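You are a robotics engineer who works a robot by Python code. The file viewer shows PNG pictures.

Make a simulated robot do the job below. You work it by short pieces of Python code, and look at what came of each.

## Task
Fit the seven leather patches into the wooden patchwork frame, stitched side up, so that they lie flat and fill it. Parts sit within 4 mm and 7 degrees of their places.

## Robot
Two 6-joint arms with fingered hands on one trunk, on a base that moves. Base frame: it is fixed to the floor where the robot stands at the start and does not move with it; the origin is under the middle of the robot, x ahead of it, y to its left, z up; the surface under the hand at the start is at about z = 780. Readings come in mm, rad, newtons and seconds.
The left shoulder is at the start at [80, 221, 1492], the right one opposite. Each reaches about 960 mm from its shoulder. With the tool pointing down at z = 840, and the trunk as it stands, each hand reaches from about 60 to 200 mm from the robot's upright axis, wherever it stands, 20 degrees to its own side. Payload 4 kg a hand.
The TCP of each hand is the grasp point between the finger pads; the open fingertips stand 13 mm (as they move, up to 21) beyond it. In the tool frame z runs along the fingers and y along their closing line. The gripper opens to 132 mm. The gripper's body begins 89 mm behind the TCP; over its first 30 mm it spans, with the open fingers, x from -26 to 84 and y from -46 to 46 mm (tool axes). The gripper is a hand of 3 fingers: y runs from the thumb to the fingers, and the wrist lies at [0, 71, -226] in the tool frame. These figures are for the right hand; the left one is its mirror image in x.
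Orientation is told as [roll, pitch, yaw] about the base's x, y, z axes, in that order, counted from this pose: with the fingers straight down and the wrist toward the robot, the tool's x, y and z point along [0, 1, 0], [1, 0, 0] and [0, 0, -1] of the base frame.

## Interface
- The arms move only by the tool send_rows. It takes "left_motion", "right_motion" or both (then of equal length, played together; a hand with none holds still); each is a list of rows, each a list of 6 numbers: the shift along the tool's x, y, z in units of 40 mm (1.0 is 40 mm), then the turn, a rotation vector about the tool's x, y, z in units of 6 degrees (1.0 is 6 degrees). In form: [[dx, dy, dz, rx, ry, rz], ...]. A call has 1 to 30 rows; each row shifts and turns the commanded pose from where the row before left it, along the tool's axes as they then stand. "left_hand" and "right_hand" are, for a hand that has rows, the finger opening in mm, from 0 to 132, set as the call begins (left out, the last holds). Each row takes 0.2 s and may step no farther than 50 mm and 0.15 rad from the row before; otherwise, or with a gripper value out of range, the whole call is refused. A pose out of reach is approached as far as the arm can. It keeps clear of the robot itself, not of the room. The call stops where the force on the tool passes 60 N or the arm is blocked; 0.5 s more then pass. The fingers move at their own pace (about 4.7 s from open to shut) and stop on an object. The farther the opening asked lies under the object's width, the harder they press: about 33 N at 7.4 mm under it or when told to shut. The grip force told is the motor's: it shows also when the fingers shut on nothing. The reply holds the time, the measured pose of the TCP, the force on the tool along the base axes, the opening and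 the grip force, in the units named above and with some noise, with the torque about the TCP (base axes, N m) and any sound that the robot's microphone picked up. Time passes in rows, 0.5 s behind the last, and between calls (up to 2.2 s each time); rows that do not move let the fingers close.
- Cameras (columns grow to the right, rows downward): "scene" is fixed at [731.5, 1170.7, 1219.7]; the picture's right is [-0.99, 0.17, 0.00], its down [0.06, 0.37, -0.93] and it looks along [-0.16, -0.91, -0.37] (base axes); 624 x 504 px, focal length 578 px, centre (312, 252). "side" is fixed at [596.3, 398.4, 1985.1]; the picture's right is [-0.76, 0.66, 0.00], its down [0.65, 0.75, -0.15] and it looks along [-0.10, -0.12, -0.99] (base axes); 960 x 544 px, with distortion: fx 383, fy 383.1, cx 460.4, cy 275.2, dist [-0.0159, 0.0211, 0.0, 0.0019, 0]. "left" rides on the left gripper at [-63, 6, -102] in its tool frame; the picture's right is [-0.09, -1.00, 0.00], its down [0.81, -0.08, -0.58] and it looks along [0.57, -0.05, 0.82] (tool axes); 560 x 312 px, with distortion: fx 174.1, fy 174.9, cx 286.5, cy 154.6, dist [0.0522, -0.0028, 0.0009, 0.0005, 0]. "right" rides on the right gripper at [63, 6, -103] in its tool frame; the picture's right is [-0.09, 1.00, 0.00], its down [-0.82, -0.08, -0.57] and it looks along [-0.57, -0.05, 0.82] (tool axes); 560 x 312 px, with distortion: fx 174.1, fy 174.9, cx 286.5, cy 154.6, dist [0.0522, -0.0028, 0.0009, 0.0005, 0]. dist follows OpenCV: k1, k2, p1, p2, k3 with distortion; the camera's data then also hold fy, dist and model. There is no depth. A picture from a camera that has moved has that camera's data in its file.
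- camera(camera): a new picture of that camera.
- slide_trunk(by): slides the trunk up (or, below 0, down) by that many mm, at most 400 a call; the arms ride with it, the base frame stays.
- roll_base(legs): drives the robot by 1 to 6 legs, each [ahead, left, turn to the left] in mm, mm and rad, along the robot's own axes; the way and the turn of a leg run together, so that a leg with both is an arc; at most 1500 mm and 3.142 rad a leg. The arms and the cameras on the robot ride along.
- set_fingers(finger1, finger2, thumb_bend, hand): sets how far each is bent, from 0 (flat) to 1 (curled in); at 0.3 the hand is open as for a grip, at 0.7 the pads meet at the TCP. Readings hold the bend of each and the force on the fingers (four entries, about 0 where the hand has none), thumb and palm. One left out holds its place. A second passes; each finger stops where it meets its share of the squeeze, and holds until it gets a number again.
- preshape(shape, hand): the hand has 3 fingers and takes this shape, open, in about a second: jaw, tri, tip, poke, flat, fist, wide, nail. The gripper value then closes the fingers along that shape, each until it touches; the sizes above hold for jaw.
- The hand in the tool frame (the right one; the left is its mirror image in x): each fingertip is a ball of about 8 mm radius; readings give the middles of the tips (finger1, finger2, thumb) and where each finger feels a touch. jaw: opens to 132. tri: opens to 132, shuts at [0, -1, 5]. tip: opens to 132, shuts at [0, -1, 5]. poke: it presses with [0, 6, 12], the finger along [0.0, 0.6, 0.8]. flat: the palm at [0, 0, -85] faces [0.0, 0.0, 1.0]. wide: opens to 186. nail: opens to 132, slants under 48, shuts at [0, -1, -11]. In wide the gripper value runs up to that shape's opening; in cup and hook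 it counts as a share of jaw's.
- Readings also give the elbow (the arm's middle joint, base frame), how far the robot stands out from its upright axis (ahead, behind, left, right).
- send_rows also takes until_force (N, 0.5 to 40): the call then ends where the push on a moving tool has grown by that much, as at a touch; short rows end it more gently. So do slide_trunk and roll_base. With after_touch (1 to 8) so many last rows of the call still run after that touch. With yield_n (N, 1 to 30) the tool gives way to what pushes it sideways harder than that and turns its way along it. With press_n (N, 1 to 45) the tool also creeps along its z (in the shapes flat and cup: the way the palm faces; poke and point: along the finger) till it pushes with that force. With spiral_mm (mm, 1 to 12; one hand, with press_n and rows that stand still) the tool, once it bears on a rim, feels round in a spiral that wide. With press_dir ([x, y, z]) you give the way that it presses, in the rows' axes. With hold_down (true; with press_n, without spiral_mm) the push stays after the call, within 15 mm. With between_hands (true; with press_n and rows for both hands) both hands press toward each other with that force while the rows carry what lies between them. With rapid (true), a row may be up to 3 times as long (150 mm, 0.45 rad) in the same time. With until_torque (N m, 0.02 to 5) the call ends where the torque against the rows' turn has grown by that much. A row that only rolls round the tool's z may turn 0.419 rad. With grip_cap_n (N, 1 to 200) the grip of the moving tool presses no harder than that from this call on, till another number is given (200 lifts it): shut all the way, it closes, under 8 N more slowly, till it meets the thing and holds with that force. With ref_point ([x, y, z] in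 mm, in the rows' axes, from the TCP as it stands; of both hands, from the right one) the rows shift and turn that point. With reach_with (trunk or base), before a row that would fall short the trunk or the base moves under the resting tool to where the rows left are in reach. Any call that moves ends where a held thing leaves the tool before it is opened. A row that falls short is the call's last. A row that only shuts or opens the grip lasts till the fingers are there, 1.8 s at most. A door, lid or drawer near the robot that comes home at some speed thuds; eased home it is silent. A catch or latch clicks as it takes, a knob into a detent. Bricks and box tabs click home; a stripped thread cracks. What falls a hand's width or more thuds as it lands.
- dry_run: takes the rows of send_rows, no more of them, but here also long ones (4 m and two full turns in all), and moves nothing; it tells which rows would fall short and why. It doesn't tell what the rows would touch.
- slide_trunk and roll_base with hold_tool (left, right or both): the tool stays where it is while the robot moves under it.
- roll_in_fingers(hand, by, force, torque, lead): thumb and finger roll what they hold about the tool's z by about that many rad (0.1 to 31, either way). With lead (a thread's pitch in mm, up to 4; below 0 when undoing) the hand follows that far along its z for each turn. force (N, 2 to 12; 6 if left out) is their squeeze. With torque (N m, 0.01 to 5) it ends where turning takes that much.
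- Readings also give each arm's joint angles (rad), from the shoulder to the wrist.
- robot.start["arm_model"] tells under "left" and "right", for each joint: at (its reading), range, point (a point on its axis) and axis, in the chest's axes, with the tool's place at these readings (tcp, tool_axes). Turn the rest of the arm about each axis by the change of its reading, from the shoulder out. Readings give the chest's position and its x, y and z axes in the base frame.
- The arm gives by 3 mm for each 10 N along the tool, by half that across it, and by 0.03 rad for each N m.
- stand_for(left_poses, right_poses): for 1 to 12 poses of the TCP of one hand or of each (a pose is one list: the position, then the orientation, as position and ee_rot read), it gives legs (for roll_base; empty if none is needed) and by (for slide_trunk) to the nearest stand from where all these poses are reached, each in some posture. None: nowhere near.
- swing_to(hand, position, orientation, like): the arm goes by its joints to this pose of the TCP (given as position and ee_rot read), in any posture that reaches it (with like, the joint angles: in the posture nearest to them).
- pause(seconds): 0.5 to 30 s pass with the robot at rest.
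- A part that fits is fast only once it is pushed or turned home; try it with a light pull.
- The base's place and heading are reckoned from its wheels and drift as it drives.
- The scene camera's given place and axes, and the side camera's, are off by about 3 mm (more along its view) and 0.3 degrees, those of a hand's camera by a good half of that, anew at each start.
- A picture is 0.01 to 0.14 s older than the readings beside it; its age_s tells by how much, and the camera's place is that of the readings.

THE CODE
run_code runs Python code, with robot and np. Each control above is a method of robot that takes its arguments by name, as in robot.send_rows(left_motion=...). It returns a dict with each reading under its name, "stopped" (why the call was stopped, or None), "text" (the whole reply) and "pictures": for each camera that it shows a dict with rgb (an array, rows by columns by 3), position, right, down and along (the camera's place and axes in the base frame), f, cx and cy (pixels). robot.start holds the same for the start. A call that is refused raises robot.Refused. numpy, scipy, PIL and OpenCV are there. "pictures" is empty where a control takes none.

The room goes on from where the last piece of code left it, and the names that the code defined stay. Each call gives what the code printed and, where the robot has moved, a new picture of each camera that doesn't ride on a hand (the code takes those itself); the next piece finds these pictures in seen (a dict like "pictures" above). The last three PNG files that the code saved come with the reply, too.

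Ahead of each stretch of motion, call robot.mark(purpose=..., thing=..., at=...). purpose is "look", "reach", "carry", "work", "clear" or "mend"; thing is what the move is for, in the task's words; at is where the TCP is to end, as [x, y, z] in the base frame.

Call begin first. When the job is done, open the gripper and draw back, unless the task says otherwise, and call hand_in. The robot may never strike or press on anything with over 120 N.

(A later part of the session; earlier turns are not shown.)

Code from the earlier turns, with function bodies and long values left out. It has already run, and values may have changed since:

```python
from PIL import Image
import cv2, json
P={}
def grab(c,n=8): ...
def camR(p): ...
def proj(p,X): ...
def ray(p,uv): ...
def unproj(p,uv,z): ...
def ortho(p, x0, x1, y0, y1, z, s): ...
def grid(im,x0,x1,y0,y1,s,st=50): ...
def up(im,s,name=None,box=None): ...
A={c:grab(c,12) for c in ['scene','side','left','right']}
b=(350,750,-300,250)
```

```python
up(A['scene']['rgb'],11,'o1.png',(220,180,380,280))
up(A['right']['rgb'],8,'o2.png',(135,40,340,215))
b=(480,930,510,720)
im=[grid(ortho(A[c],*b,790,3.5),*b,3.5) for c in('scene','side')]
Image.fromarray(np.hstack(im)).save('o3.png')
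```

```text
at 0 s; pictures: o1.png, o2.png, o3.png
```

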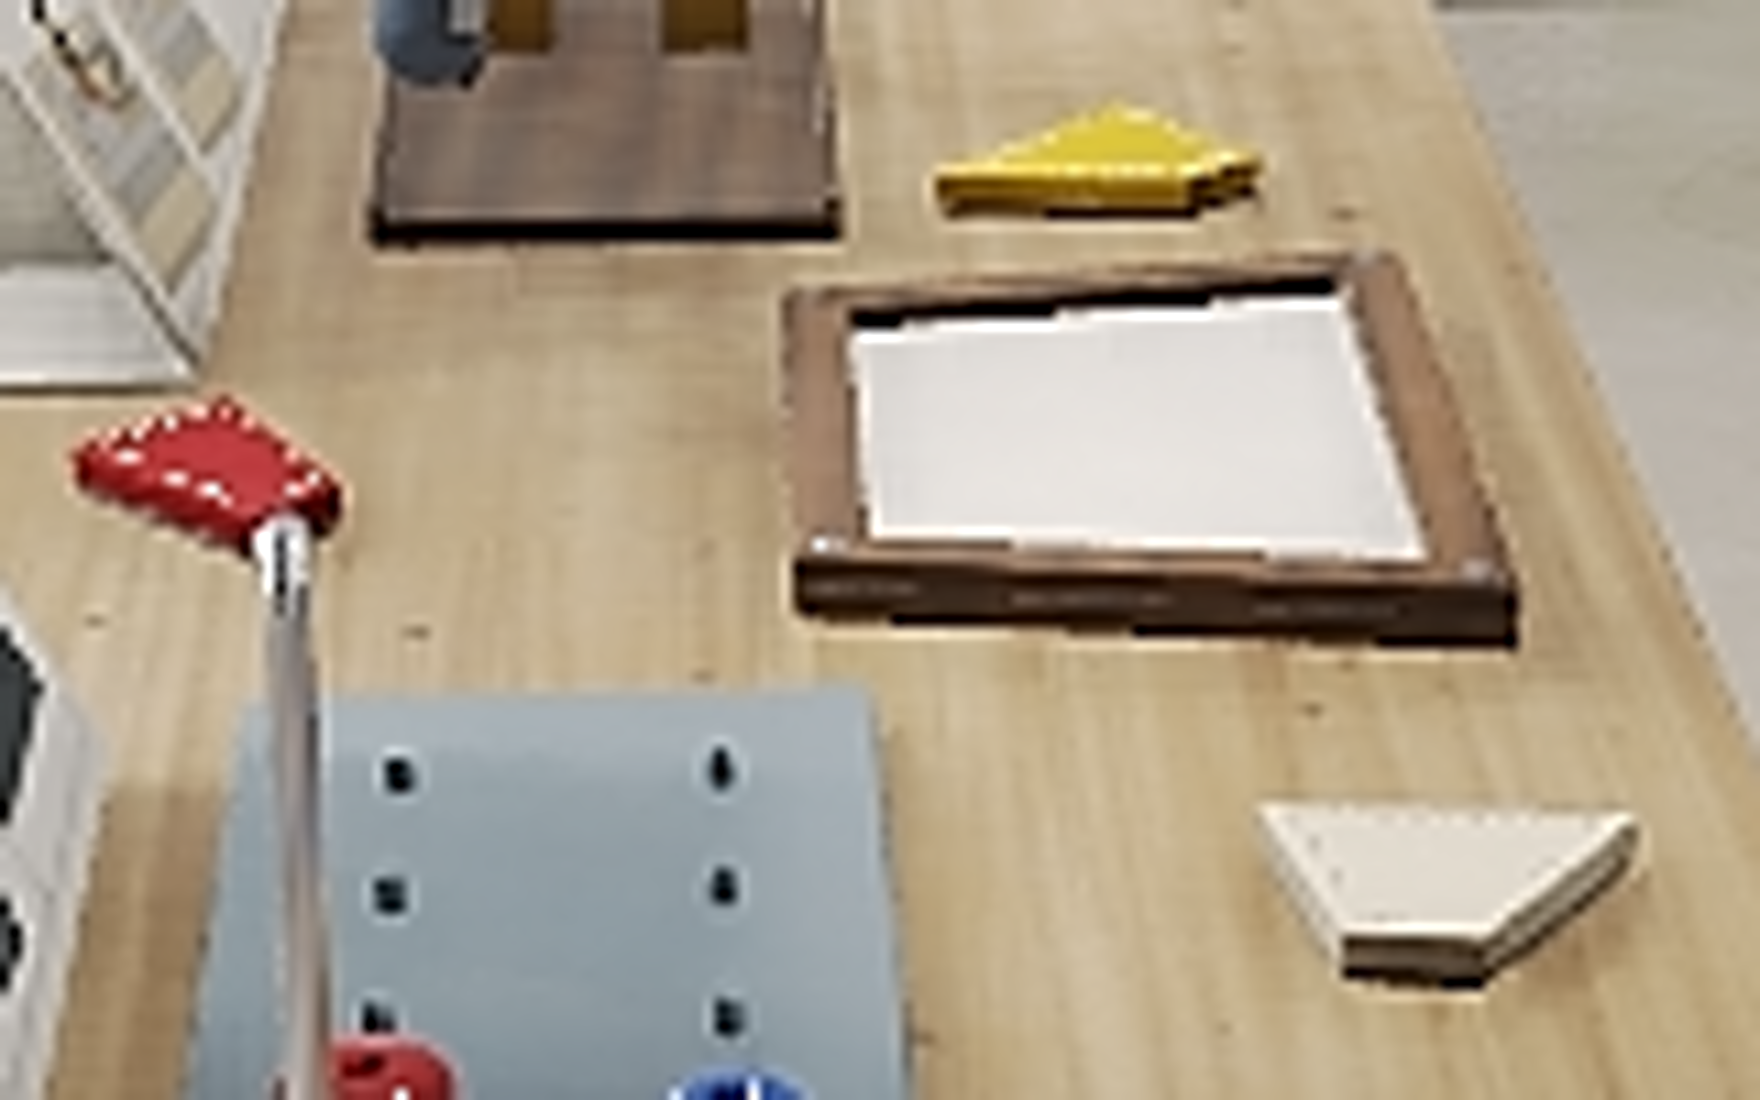

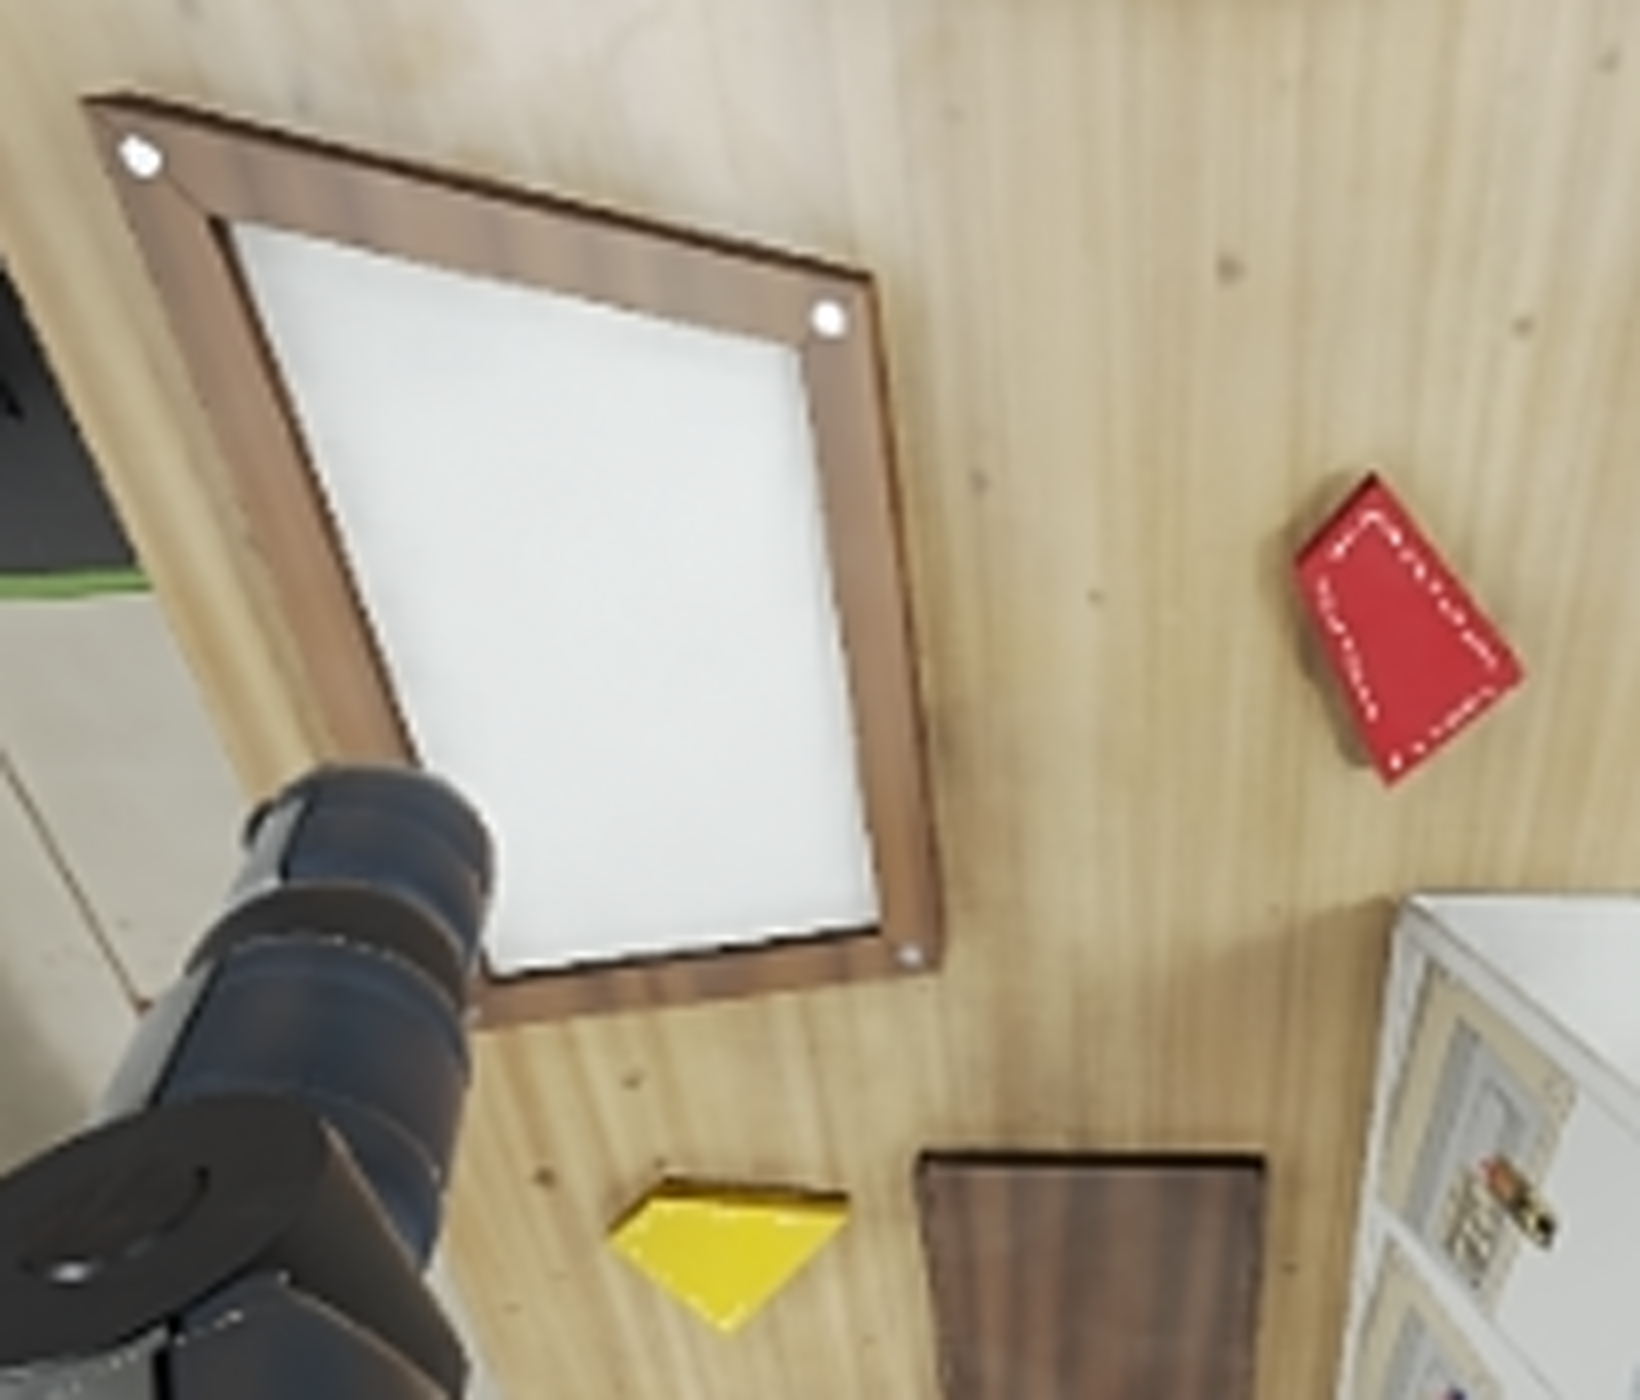

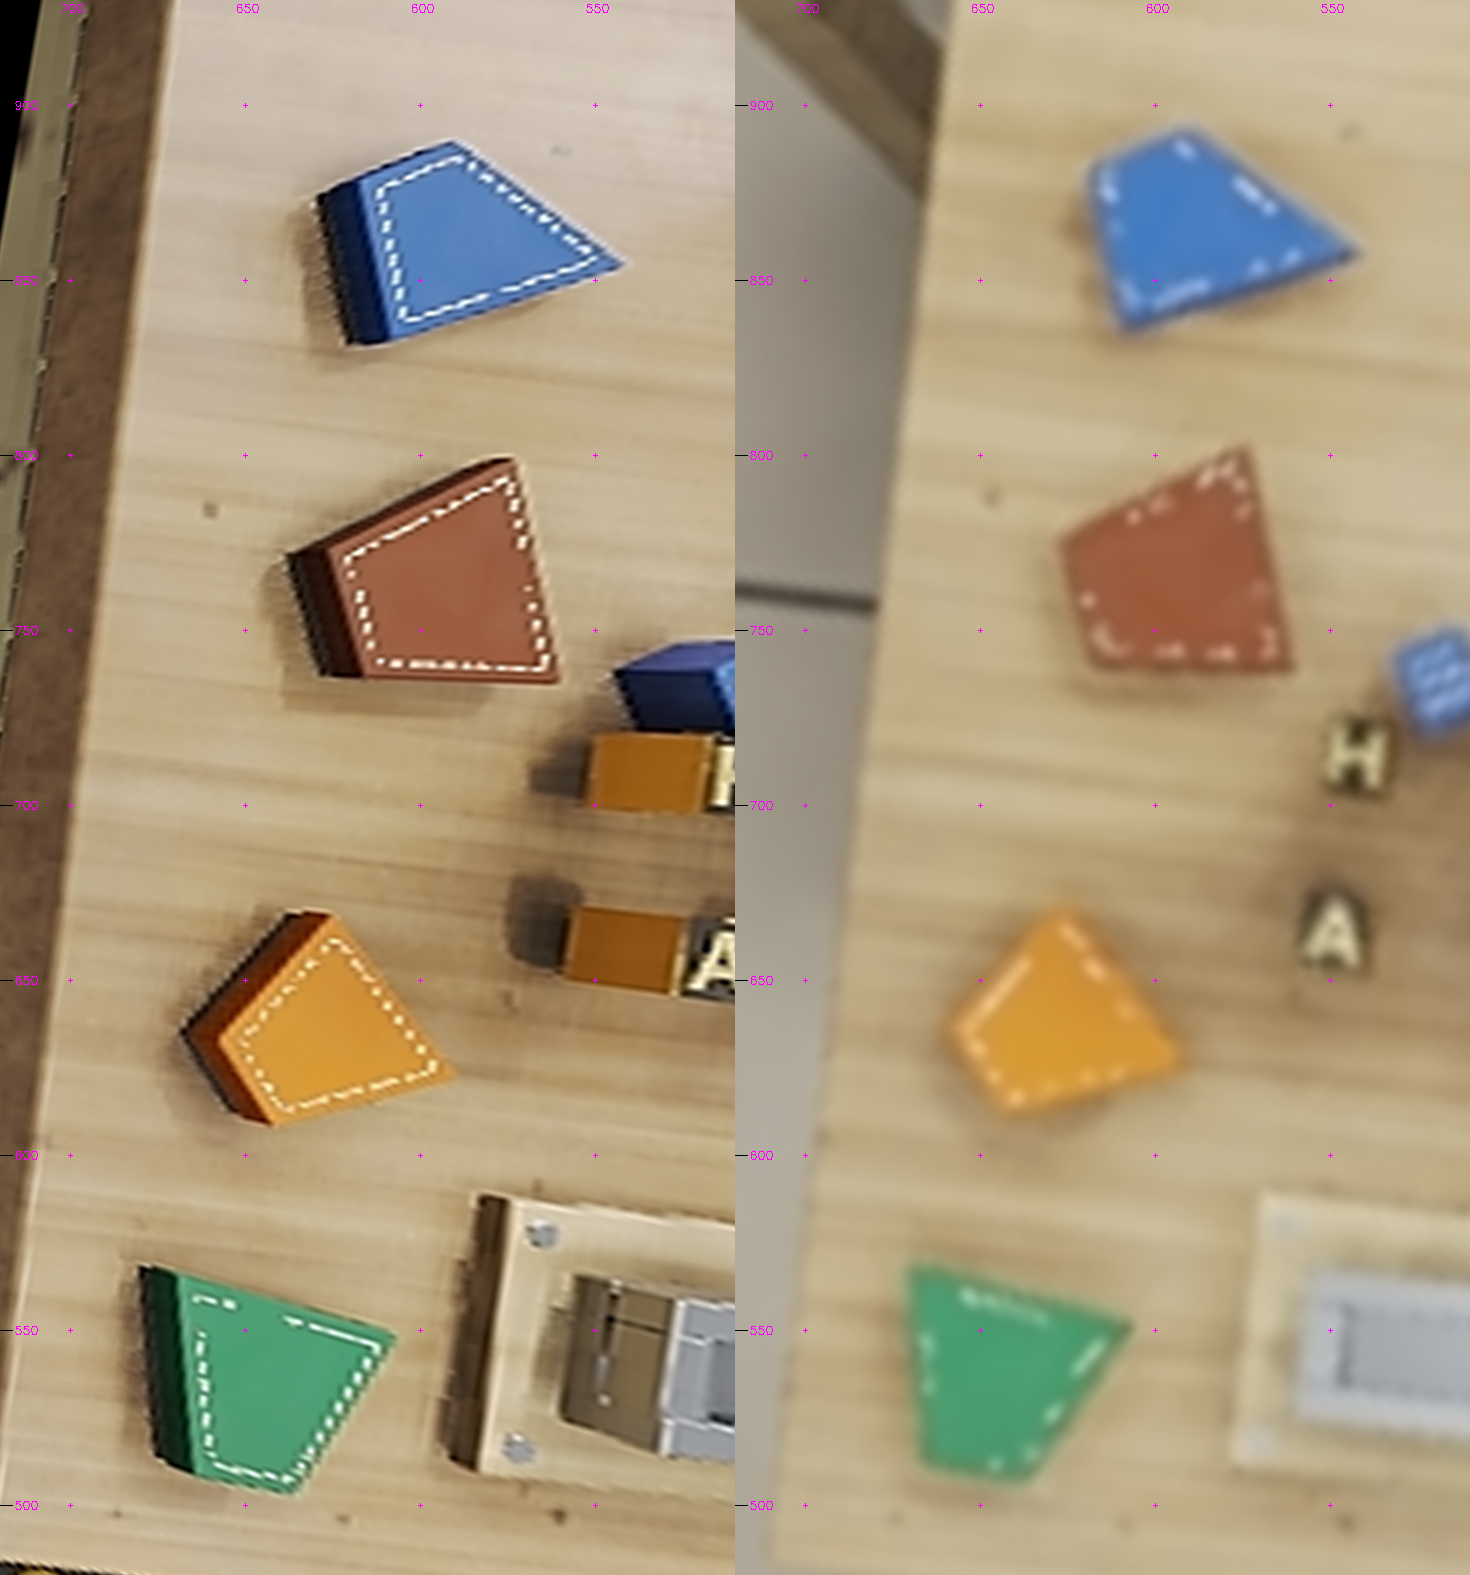

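```python
def o2w(pts,x1,y1,s): return np.array([[x1-r/s,y1-c/s] for c,r in pts])
def z2p(pts,box,s): return np.array([[box[0]+(c+.5)/s-.5,box[1]+(r+.5)/s-.5] for c,r in pts])
Q={}
Q['blue']=o2w([(362,177),(455,140),(628,264),(391,341)],930,720,3.5)
Q['brown']=o2w([(327,550),(515,458),(561,683),(365,678)],930,720,3.5)
Q['orange']=o2w([(332,914),(458,1076),(275,1127),(219,1041)],930,720,3.5)
Q['green']=o2w([(177,1273),(398,1336),(295,1495),(196,1476)],930,720,3.5)
bx=(135,40)
Q['red']=unproj(A['right'],z2p([(1375,484),(1527,675),(1389,789),(1295,572)],bx,8),790)[:,:2]
Q['yellow']=unproj(A['right'],z2p([(660,1197),(853,1209),(727,1336),(607,1243)],bx,8),790)[:,:2]
Q['frame']=unproj(A['right'],z2p([(207,214),(803,349),(881,932),(489,984)],bx,8),792)[:,:2]
bx=(220,180)
Q['cream']=unproj(A['scene'],z2p([(1256,803),(1640,815),(1484,932),(1342,932)],bx,11),790)[:,:2]
Q['yellow_s']=unproj(A['scene'],z2p([(932,174),(1120,100),(1262,156),(1190,176)],bx,11),790)[:,:2]
Q['frame_s']=unproj(A['scene'],z2p([(848,311),(1343,274),(1428,558),(868,537)],bx,11),792)[:,:2]
def area(q): return .5*np.sum(q[:,0]*np.roll(q[:,1],-1)-q[:,1]*np.roll(q[:,0],-1))
def ccw(q): return q if area(q)>0 else q[::-1].copy()
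def desc(q):
    e=np.roll(q,-1,0)-q; L=np.linalg.norm(e,axis=1); a=np.degrees(np.arctan2(e[:,1],e[:,0]))
    ang=180-((a-np.roll(a,1))%360)
    return L,ang,a
np.set_printoptions(precision=1,suppress=True,linewidth=160)
for k in Q:
    Q[k]=ccw(Q[k]); L,ang,a=desc(Q[k]); print(k,Q[k].round(1).tolist(),'\n   L',L,'ang',ang,'dir',a,'area',round(area(Q[k])))
```

```text
blue [[832.6, 608.3], [854.6, 540.6], [890.0, 590.0], [879.4, 616.6]] 
   L [71.2 60.8 28.6 47.6] ang [ 82.   53.6 122.7 101.7] dir [ -72.    54.4  111.7 -170. ] area 2410
brown [[736.3, 615.7], [734.9, 559.7], [799.1, 572.9], [772.9, 626.6]] 
   L [56.  65.6 59.8 38.1] ang [108.   77.   75.5  99.5] dir [ -91.5   11.6  116.1 -163.5] area 2916
orange [[632.6, 657.4], [608.0, 641.4], [622.6, 589.1], [668.9, 625.1]] 
   L [29.3 54.3 58.6 48.6] ang [105.3 107.5  67.7  79.5] dir [-146.9  -74.4   37.9  138.3] area 2159
green [[508.3, 664.0], [502.9, 635.7], [548.3, 606.3], [566.3, 669.4]] 
   L [28.8 54.1 65.7 58.3] ang [106.2 112.1  73.   68.7] dir [-100.9  -32.9   74.1 -174.7] area 2505
red [[664.9, -71.4], [685.8, -131.8], [720.1, -103.0], [684.1, -52.7]] 
   L [63.9 44.8 61.8 26.8] ang [115.3  68.9  94.6  81.2] dir [ -70.9   40.1  125.6 -135.6] area 2155
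yellow [[427.7, -278.3], [452.8, -327.8], [510.5, -271.0], [451.2, -259.5]] 
   L [55.4 80.9 60.4 30.1] ang [101.8  72.4  55.5 130.3] dir [ -63.1   44.5  169.  -141.3] area 2829
frame [[432.3, -170.5], [545.0, -163.0], [563.9, -12.8], [454.3, 20.4]] 
   L [112.9 151.4 114.5 192.1] ang [ 79.7 101.   99.7  79.7] dir [  3.8  82.8 163.1 -96.6] area 19216
cream [[506.7, 192.2], [482.7, 196.4], [442.5, 149.2], [509.3, 132.0]] 
   L [24.4 61.9 68.9 60.3] ang [102.1 120.7  64.1  73.1] dir [ 170.2 -130.4  -14.5   92.4] area 2638
yellow_s [[443.6, -260.7], [423.2, -274.4], [447.8, -328.8], [504.0, -272.8]] 
   L [24.6 59.7 79.3 61.5] ang [134.7  99.6  69.4  56.3] dir [-146.1  -65.7   45.   168.7] area 2752
frame_s [[557.9, -15.3], [450.3, 15.8], [426.1, -171.7], [540.2, -163.4]] 
   L [112.  189.  114.5 149.2] ang [ 99.3  81.3  78.5 101. ] dir [163.9 -97.4   4.2  83.2] area 18841
at 0 s; pictures: none, as the robot has not moved
```

```python
import itertools
names=['blue','brown','orange','green','red','yellow','cream']
def R2(a): return np.array([[np.cos(a),-np.sin(a)],[np.sin(a),np.cos(a)]])
def offs(q,d):
    e=np.roll(q,-1,0)-q; e/=np.linalg.norm(e,axis=1)[:,None]; n=np.c_[e[:,1],-e[:,0]]
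    c=(n*q).sum(1)+d
    return np.array([np.linalg.solve(np.array([n[i-1],n[i]]),[c[i-1],c[i]]) for i in range(len(q))])
def rigid(a,b):
    ca,cb=a.mean(0),b.mean(0); H=(a-ca).T@(b-cb); th=np.arctan2(H[0,1]-H[1,0],H[0,0]+H[1,1]); R=R2(th)
    return th,cb-R@ca
S={k:Q[k].copy() for k in names}
ys=np.roll(Q['yellow_s'],-1,0); S['yellow']=(Q['yellow']+ys-ys.mean(0)+Q['yellow'].mean(0))/2
def solve(S,F,tol=9):
    T={frozenset([k]):[(0,offs(S[k],0.9),{k:S[k]})] for k in names}
    for n in range(2,8):
        for sub in itertools.combinations(names,n):
            sub=frozenset(sub); out=[]; f=sorted(sub)[0]
            for m in range(1,n):
                for a in itertools.combinations(sub,m):
                    a=frozenset(a)
                    if f not in a: continue
                    for ca,qa,pa in T.get(a,[]):
                        La,aa,_=desc(qa)
                        for cb,qb,pb in T.get(sub-a,[]):
                            Lb,ab,_=desc(qb)
                            for i in range(4):
                                for j in range(4):
                                    dl=La[i]-Lb[j]; d1=aa[i]+ab[(j+1)%4]-180; d2=aa[(i+1)%4]+ab[j]-180
                                    if abs(dl)>5 or abs(d1)>tol or abs(d2)>tol: continue
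                                    th,t=rigid(qb[[(j+1)%4,j]],qa[[i,(i+1)%4]]); R=R2(th); q=qb@R.T+t
                                    nq=np.array([qa[(i+2)%4],qa[(i+3)%4],q[(j+2)%4],q[(j+3)%4]])
                                    out.append((ca+cb+dl**2+(d1**2+d2**2)/4,nq,{**pa,**{k:v@R.T+t for k,v in pb.items()}}))
            T[sub]=sorted(out,key=lambda o:o[0])[:60]
    res=[]
    for c,q,p in T[frozenset(names)]:
        for r in range(4):
            qq=np.roll(q,r,0); th,t=rigid(qq,F); e=((qq@R2(th).T+t-F)**2).sum()
            res.append((c+e/2,c,e,{k:v@R2(th).T+t for k,v in p.items()}))
    return sorted(res,key=lambda o:o[0])
res=solve(S,offs(Q['frame'],-.7))
print([(round(r[0]),round(r[1]),round(r[2])) for r in res[:8]])
COL=dict(blue=(60,110,200),brown=(150,80,50),orange=(230,150,40),green=(50,160,100),red=(200,40,50),yellow=(230,210,40),cream=(230,220,200))
def drawsol(sol,F,s=5):
    im=np.full((160*s,230*s,3),255,np.uint8); w=lambda q:np.c_[(40-q[:,1])*s,(580-q[:,0])*s].round().astype(np.int32)
    for k,q in sol.items():
        cv2.fillPoly(im,[w(q)],COL[k])
    for k,q in sol.items():
        cv2.polylines(im,[w(q)],True,(0,0,0),1)
        for i,p in enumerate(w(q*.8+q.mean(0)*.2)): cv2.putText(im,str(i),tuple(map(int,p)),0,.6,(0,0,0),1)
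    cv2.polylines(im,[w(F)],True,(90,40,0),2); return im
Image.fromarray(np.vstack([drawsol(r[3],Q['frame']) for r in res[:2]])).save('o1.png')
```

```text
[(42, 41, 3), (47, 45, 3), (151, 101, 100), (152, 102, 100), (828, 41, 1575), (833, 45, 1575), (1324, 101, 2444), (1324, 102, 2444)]
at 0 s; pictures: o1.png
```

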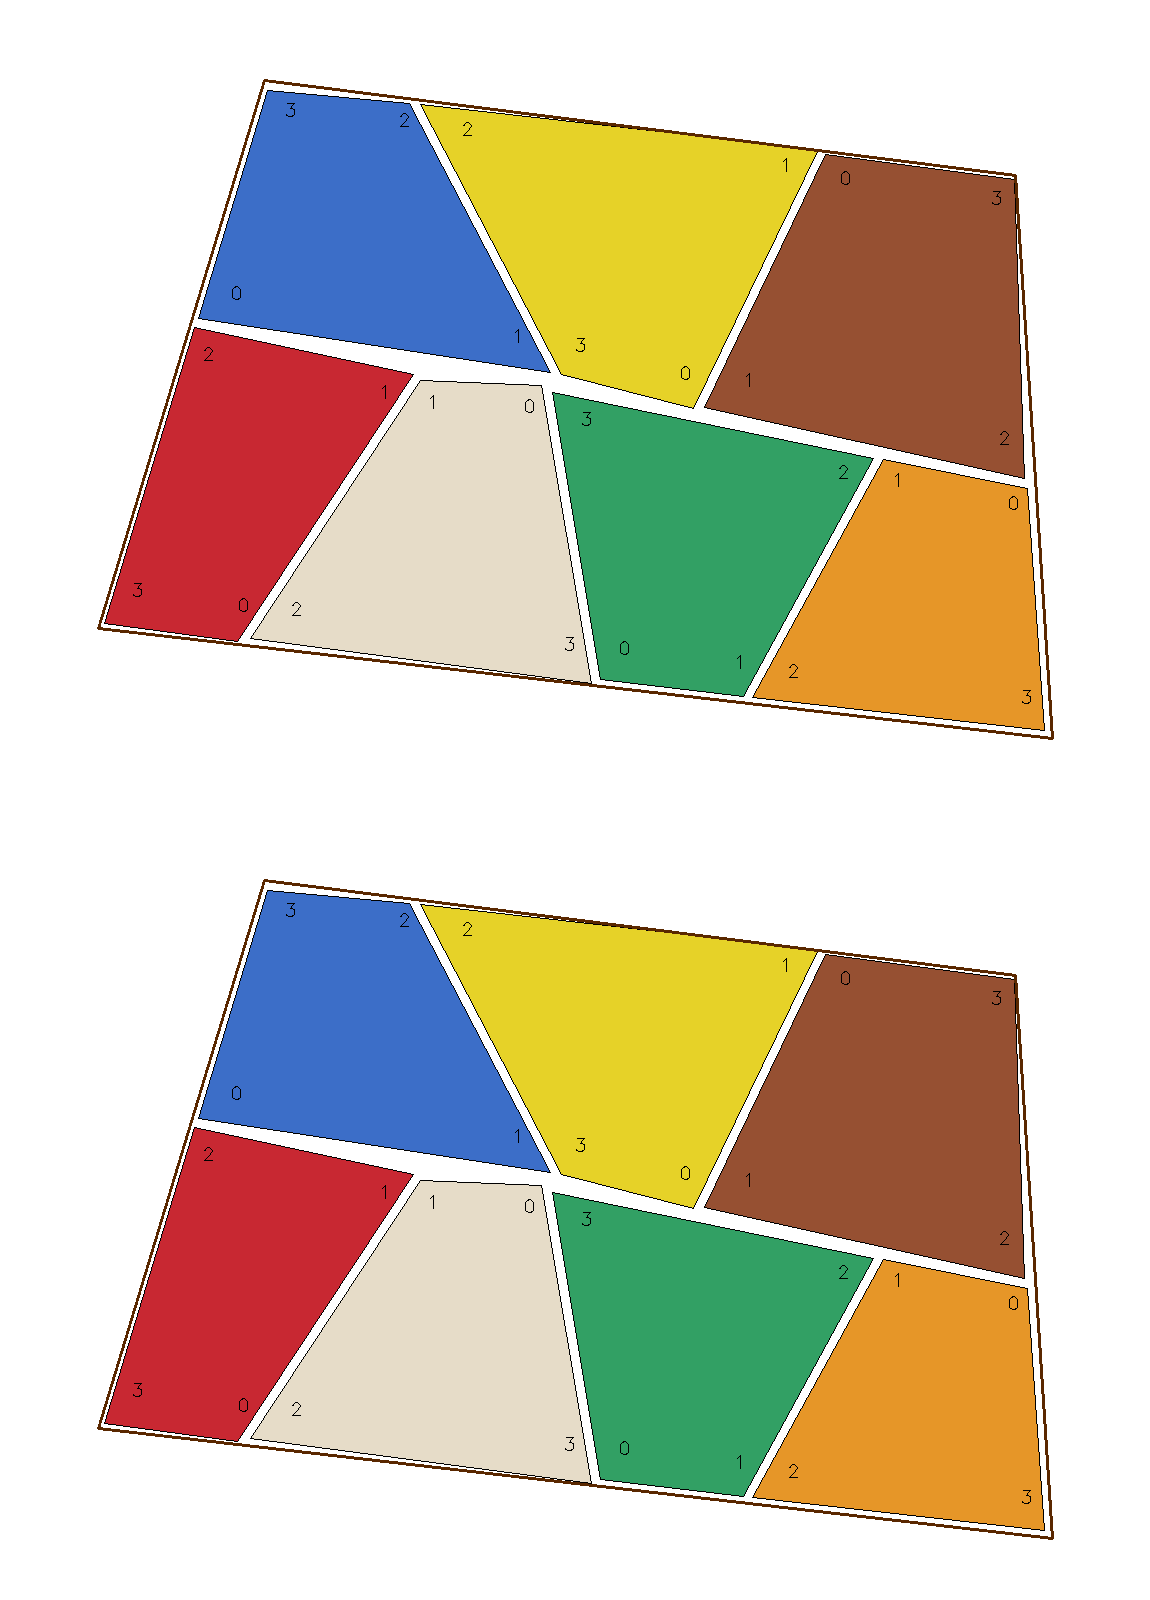

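```python
from scipy.spatial.transform import Rotation as Rot, Slerp
from scipy.optimize import least_squares
SOL=res[0][3]
AM=robot.start['arm_model']
R0=np.array([[0,1,0],[1,0,0],[0,0,-1.]]).T
def Rrpy(rpy): return Rot.from_euler('xyz',rpy).as_matrix()@R0
def Ryaw(d): return Rrpy([0,0,np.radians(d)])
def rodr(a,t):
    K=np.array([[0,-a[2],a[1]],[a[2],0,-a[0]],[-a[1],a[0],0]]); return np.eye(3)+np.sin(t)*K+(1-np.cos(t))*K@K
JI=[0,1,3,4,5,6]
def fk(h,q,pts=False):
    m=AM[h]; R=np.eye(3); t=np.zeros(3); PP=[]
    for i in JI:
        a=np.array(m['axis'][i]); a=a/np.linalg.norm(a); p=np.array(m['point'][i]); PP.append(R@p+t)
        Ri=rodr(a,q[i]-m['at'][i]); t=R@(p-Ri@p)+t; R=R@Ri
    o=(R@np.array(m['tcp'])+t, R@np.array(m['tool_axes']).T)
    return o+(np.array(PP),) if pts else o
st=robot.start
C=np.array(st['chest position']); CA=np.array(st['chest axes']).T
for h in('left','right'):
    p,R=fk(h,st[h+'_joint angles']); print(C+CA@p,st[h+'_position'],np.abs(CA@R-Rrpy(st[h+'_ee_rot'])).max())
def ik(h,p,R,C,hd=0,q0=None):
    CA=Rot.from_euler('z',hd).as_matrix(); pl=CA.T@(np.array(p)-C); Rl=CA.T@R
    rg=np.array(AM[h]['range'])[JI]
    def f(x):
        q=np.zeros(7); q[JI]=x; a,b=fk(h,q); return np.r_[(a-pl)/200,Rot.from_matrix(b@Rl.T).as_rotvec()]
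    seeds=[np.array(q0)[JI]] if q0 is not None else [np.array([0,.6,1.,a,-1.2,b]) for a,b in[(0,0),(.8,1.5),(-.8,-1.5),(.3,2.8),(-.3,-2.8),(-.8,1.5),(.8,-1.5)]]
    out=[]
    for s in seeds:
        r=least_squares(f,np.clip(s,rg[:,0]+1e-3,rg[:,1]-1e-3),bounds=(rg[:,0],rg[:,1]),max_nfev=40)
        q=np.zeros(7); q[JI]=r.x
        if r.cost<1e-6 and not any(np.abs(q-o).max()<.05 for o in out): out.append(q)
    return out
def tri(obs):
    M=np.zeros((3,3)); b=np.zeros(3)
    for p,uv in obs:
        d=ray(p,np.array(uv,float)); d/=np.linalg.norm(d); N=np.eye(3)-np.outer(d,d); M+=N; b+=N@p['position']
    X=np.linalg.solve(M,b); return X,[np.round(proj(p,X)-uv,1) for p,uv in obs]
print('sign1 top L',tri([(A['scene'],(65.5,176)),(A['side'],(375,444))]))
print('sign1 top R',tri([(A['scene'],(143,120)),(A['side'],(284,296))]))
print('sign2 top R',tri([(A['scene'],(192,85)),(A['side'],(163,96))]))
print('sign2 top L',tri([(A['scene'],(165,103)),(A['side'],(239,221))]))
print('rod top',tri([(A['scene'],(245.5,228)),(A['left'],(303,262))]))
print('estop',tri([(A['scene'],(478,447)),(A['side'],(497,229))]))
print('H top',tri([(A['scene'],(245.5,366)),(A['side'],(452,382))]))
for k in names: print(k,Q[k].mean(0),SOL[k].mean(0),np.degrees(rigid(S[k],SOL[k])[0]))
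up(A['side']['rgb'],4,'o1.png',(300,80,640,480))
```

```text
[ 724.7  220.7 1007.5] [729.4, 220.8, 1003.7] 0.003664239836208838
[ 647.4  -11.1 1005.4] [650.6, -10.2, 1002.2] 0.0032854119219163005
sign1 top L (array([ 909.3,  456.8, 1046.1]), [array([-1.6, -0.4]), array([ 0.5, -0.7])])
sign1 top R (array([ 860.5,   40.3, 1045.1]), [array([-1.7, -0.4]), array([ 1.1, -0.8])])
sign2 top R (array([ 783.4, -609.2, 1040.9]), [array([-0.9, -0.2]), array([ 0.9, -0.4])])
sign2 top L (array([ 833.5, -189.4, 1045.3]), [array([-0.9, -0.2]), array([ 0.7, -0.5])])
rod top (array([697.3, 440.3, 961.2]), [array([-1.1,  0. ]), array([0.9, 0.6])])
estop (array([149.9, 142.4, 265.3]), [array([ 0., -0.]), array([-0.,  0.])])
H top (array([707.8, 488.5, 778. ]), [array([-0.7, -0. ]), array([ 0.2, -0.2])])
blue [864.1 588.9] [535.9 -31.2] -26.73299280869509
brown [760.8 593.7] [ 519.1 -138.4] -114.17813919171718
orange [633.  628.3] [ 461.2 -145.3] -134.31363420409372
green [531.4 643.9] [468.8 -98.4] 4.194024982191089
red [688.7 -89.7] [481.8  -7.4] 37.64364627556742
yellow [ 460.5 -284.2] [528.2 -84.6] 38.79933590219232
cream [485.3 167.5] [475.7 -50.1] -82.85666302907983
at 0 s; pictures: o1.png
```

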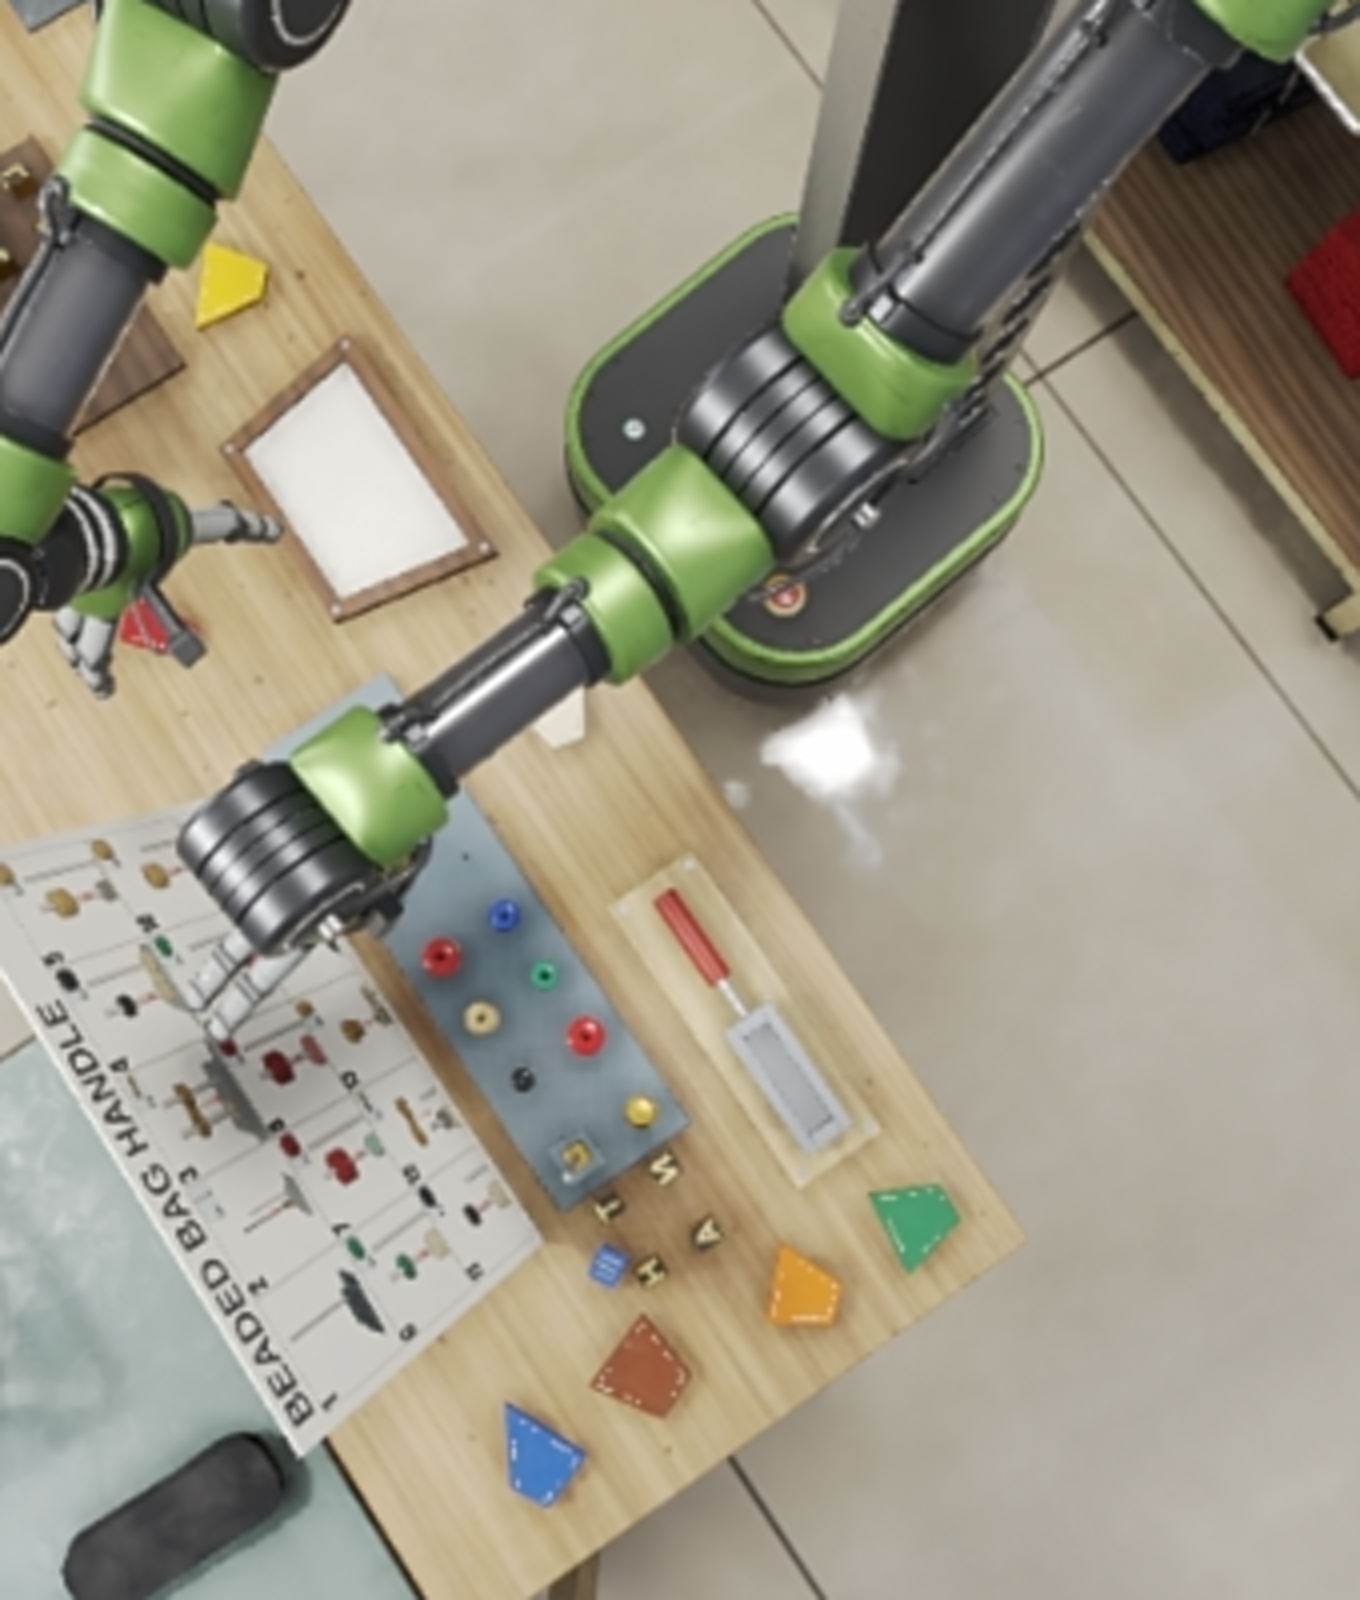

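```python
b=(-450,500,-450,800)
Image.fromarray(grid(ortho(A['side'],*b,255,1),*b,1)).save('o1.png')
import time
t0=time.time()
for cz in (1492,1380,1280,1200):
    print('chest z',cz)
    for d in (300,400,500,600,680,750):
        row=''
        for yw in (0,-20,-40,-60,-80,-100,-120,-140,-160,-170,-175):
            Cc=np.array([0,0,cz]); q0=[0,.6,0,1.,0,-1.2,0]
            s=[]
            for a,bb in((0.5,1),(-.5,-1),(.5,-1),(-.5,1)):
                s=ik('left',[74+d,220,805],Ryaw(yw),Cc,0,[0,.6,0,1.,a,-1.2,bb*np.radians(yw)])
                if s: break
            row+= ('%4d/%4.1f '%(fk('left',s[0],True)[2][2][2]+cz,s[0][5])) if s else '    --    '
        print(d,row)
print(time.time()-t0,s)
```

```text
chest z 1492
300     --        --        --    1115/-1.9 1115/-1.7 1117/-1.5 1120/-1.3 1124/-1.0 1127/-0.8 1128/-0.7 1129/-0.7 
400     --        --    1138/-1.9 1132/-1.8 1125/-1.7 1120/-1.5 1117/-1.2 1115/-1.0 1115/-0.8 1115/-0.8 1115/-0.7 
500     --        --        --    1202/-1.6 1176/-1.5 1157/-1.3 1144/-1.1 1135/-0.9 1130/-0.8 1129/-0.7 1129/-0.7 
600     --        --        --        --        --        --        --    1219/-0.7 1195/-0.6 1190/-0.5 1189/-0.5 
680     --        --        --        --        --        --        --        --        --        --        --    
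750     --        --        --        --        --        --        --        --        --        --        --    
chest z 1380
300     --        --        --        --    1004/-2.0 1006/-1.7 1010/-1.5 1015/-1.3 1019/-1.1 1021/-1.0     --    
400     --        --        --        --    1011/-1.9 1007/-1.7 1004/-1.5 1003/-1.3 1003/-1.1 1003/-1.1     --    
500     --        --        --    1058/-2.0 1045/-1.8 1034/-1.6 1024/-1.4 1018/-1.2 1014/-1.1 1013/-1.0     --    
600     --        --        --        --    1139/-1.6 1103/-1.5 1079/-1.3 1064/-1.1 1055/-1.0 1053/-0.9     --    
680     --        --        --        --        --        --        --    1170/-0.8 1135/-0.7 1128/-0.7 1127/-0.7 
750     --        --        --        --        --        --        --        --        --        --        --    
chest z 1280
300     --        --        --        --        --     904/-2.0  906/-1.8  910/-1.6  914/-1.4  915/-1.3     --    
400     --        --        --        --        --     910/-1.9  906/-1.7  904/-1.5  903/-1.4  903/-1.4     --    
500     --        --        --        --        --     939/-1.8  930/-1.6  923/-1.5  919/-1.4  918/-1.3     --    
600     --        --        --        --    1019/-1.9  997/-1.7  979/-1.5  967/-1.4  959/-1.2  957/-1.2     --    
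680     --        --        --        --        --    1110/-1.4 1058/-1.3 1031/-1.2 1017/-1.1 1014/-1.0     --    
750     --        --        --        --        --        --        --        --        --        --        --    
chest z 1200
300     --        --        --        --        --        --     823/-2.0  824/-1.8  825/-1.7  826/-1.6     --    
400     --        --        --        --        --        --     833/-1.9  830/-1.8  827/-1.7  827/-1.6     --    
500     --        --        --        --        --     873/-2.0  863/-1.8  855/-1.7  850/-1.6  849/-1.5     --    
600     --        --        --        --        --     930/-1.8  913/-1.7  901/-1.5  893/-1.4  891/-1.4     --    
680     --        --        --        --    1070/-1.7 1013/-1.6  981/-1.5  960/-1.4  948/-1.3  944/-1.2     --    
750     --        --        --        --        --        --        --    1077/-1.1 1037/-1.0 1030/-1.0     --    
25.786613941192627 []
at 0 s; pictures: o1.png
```

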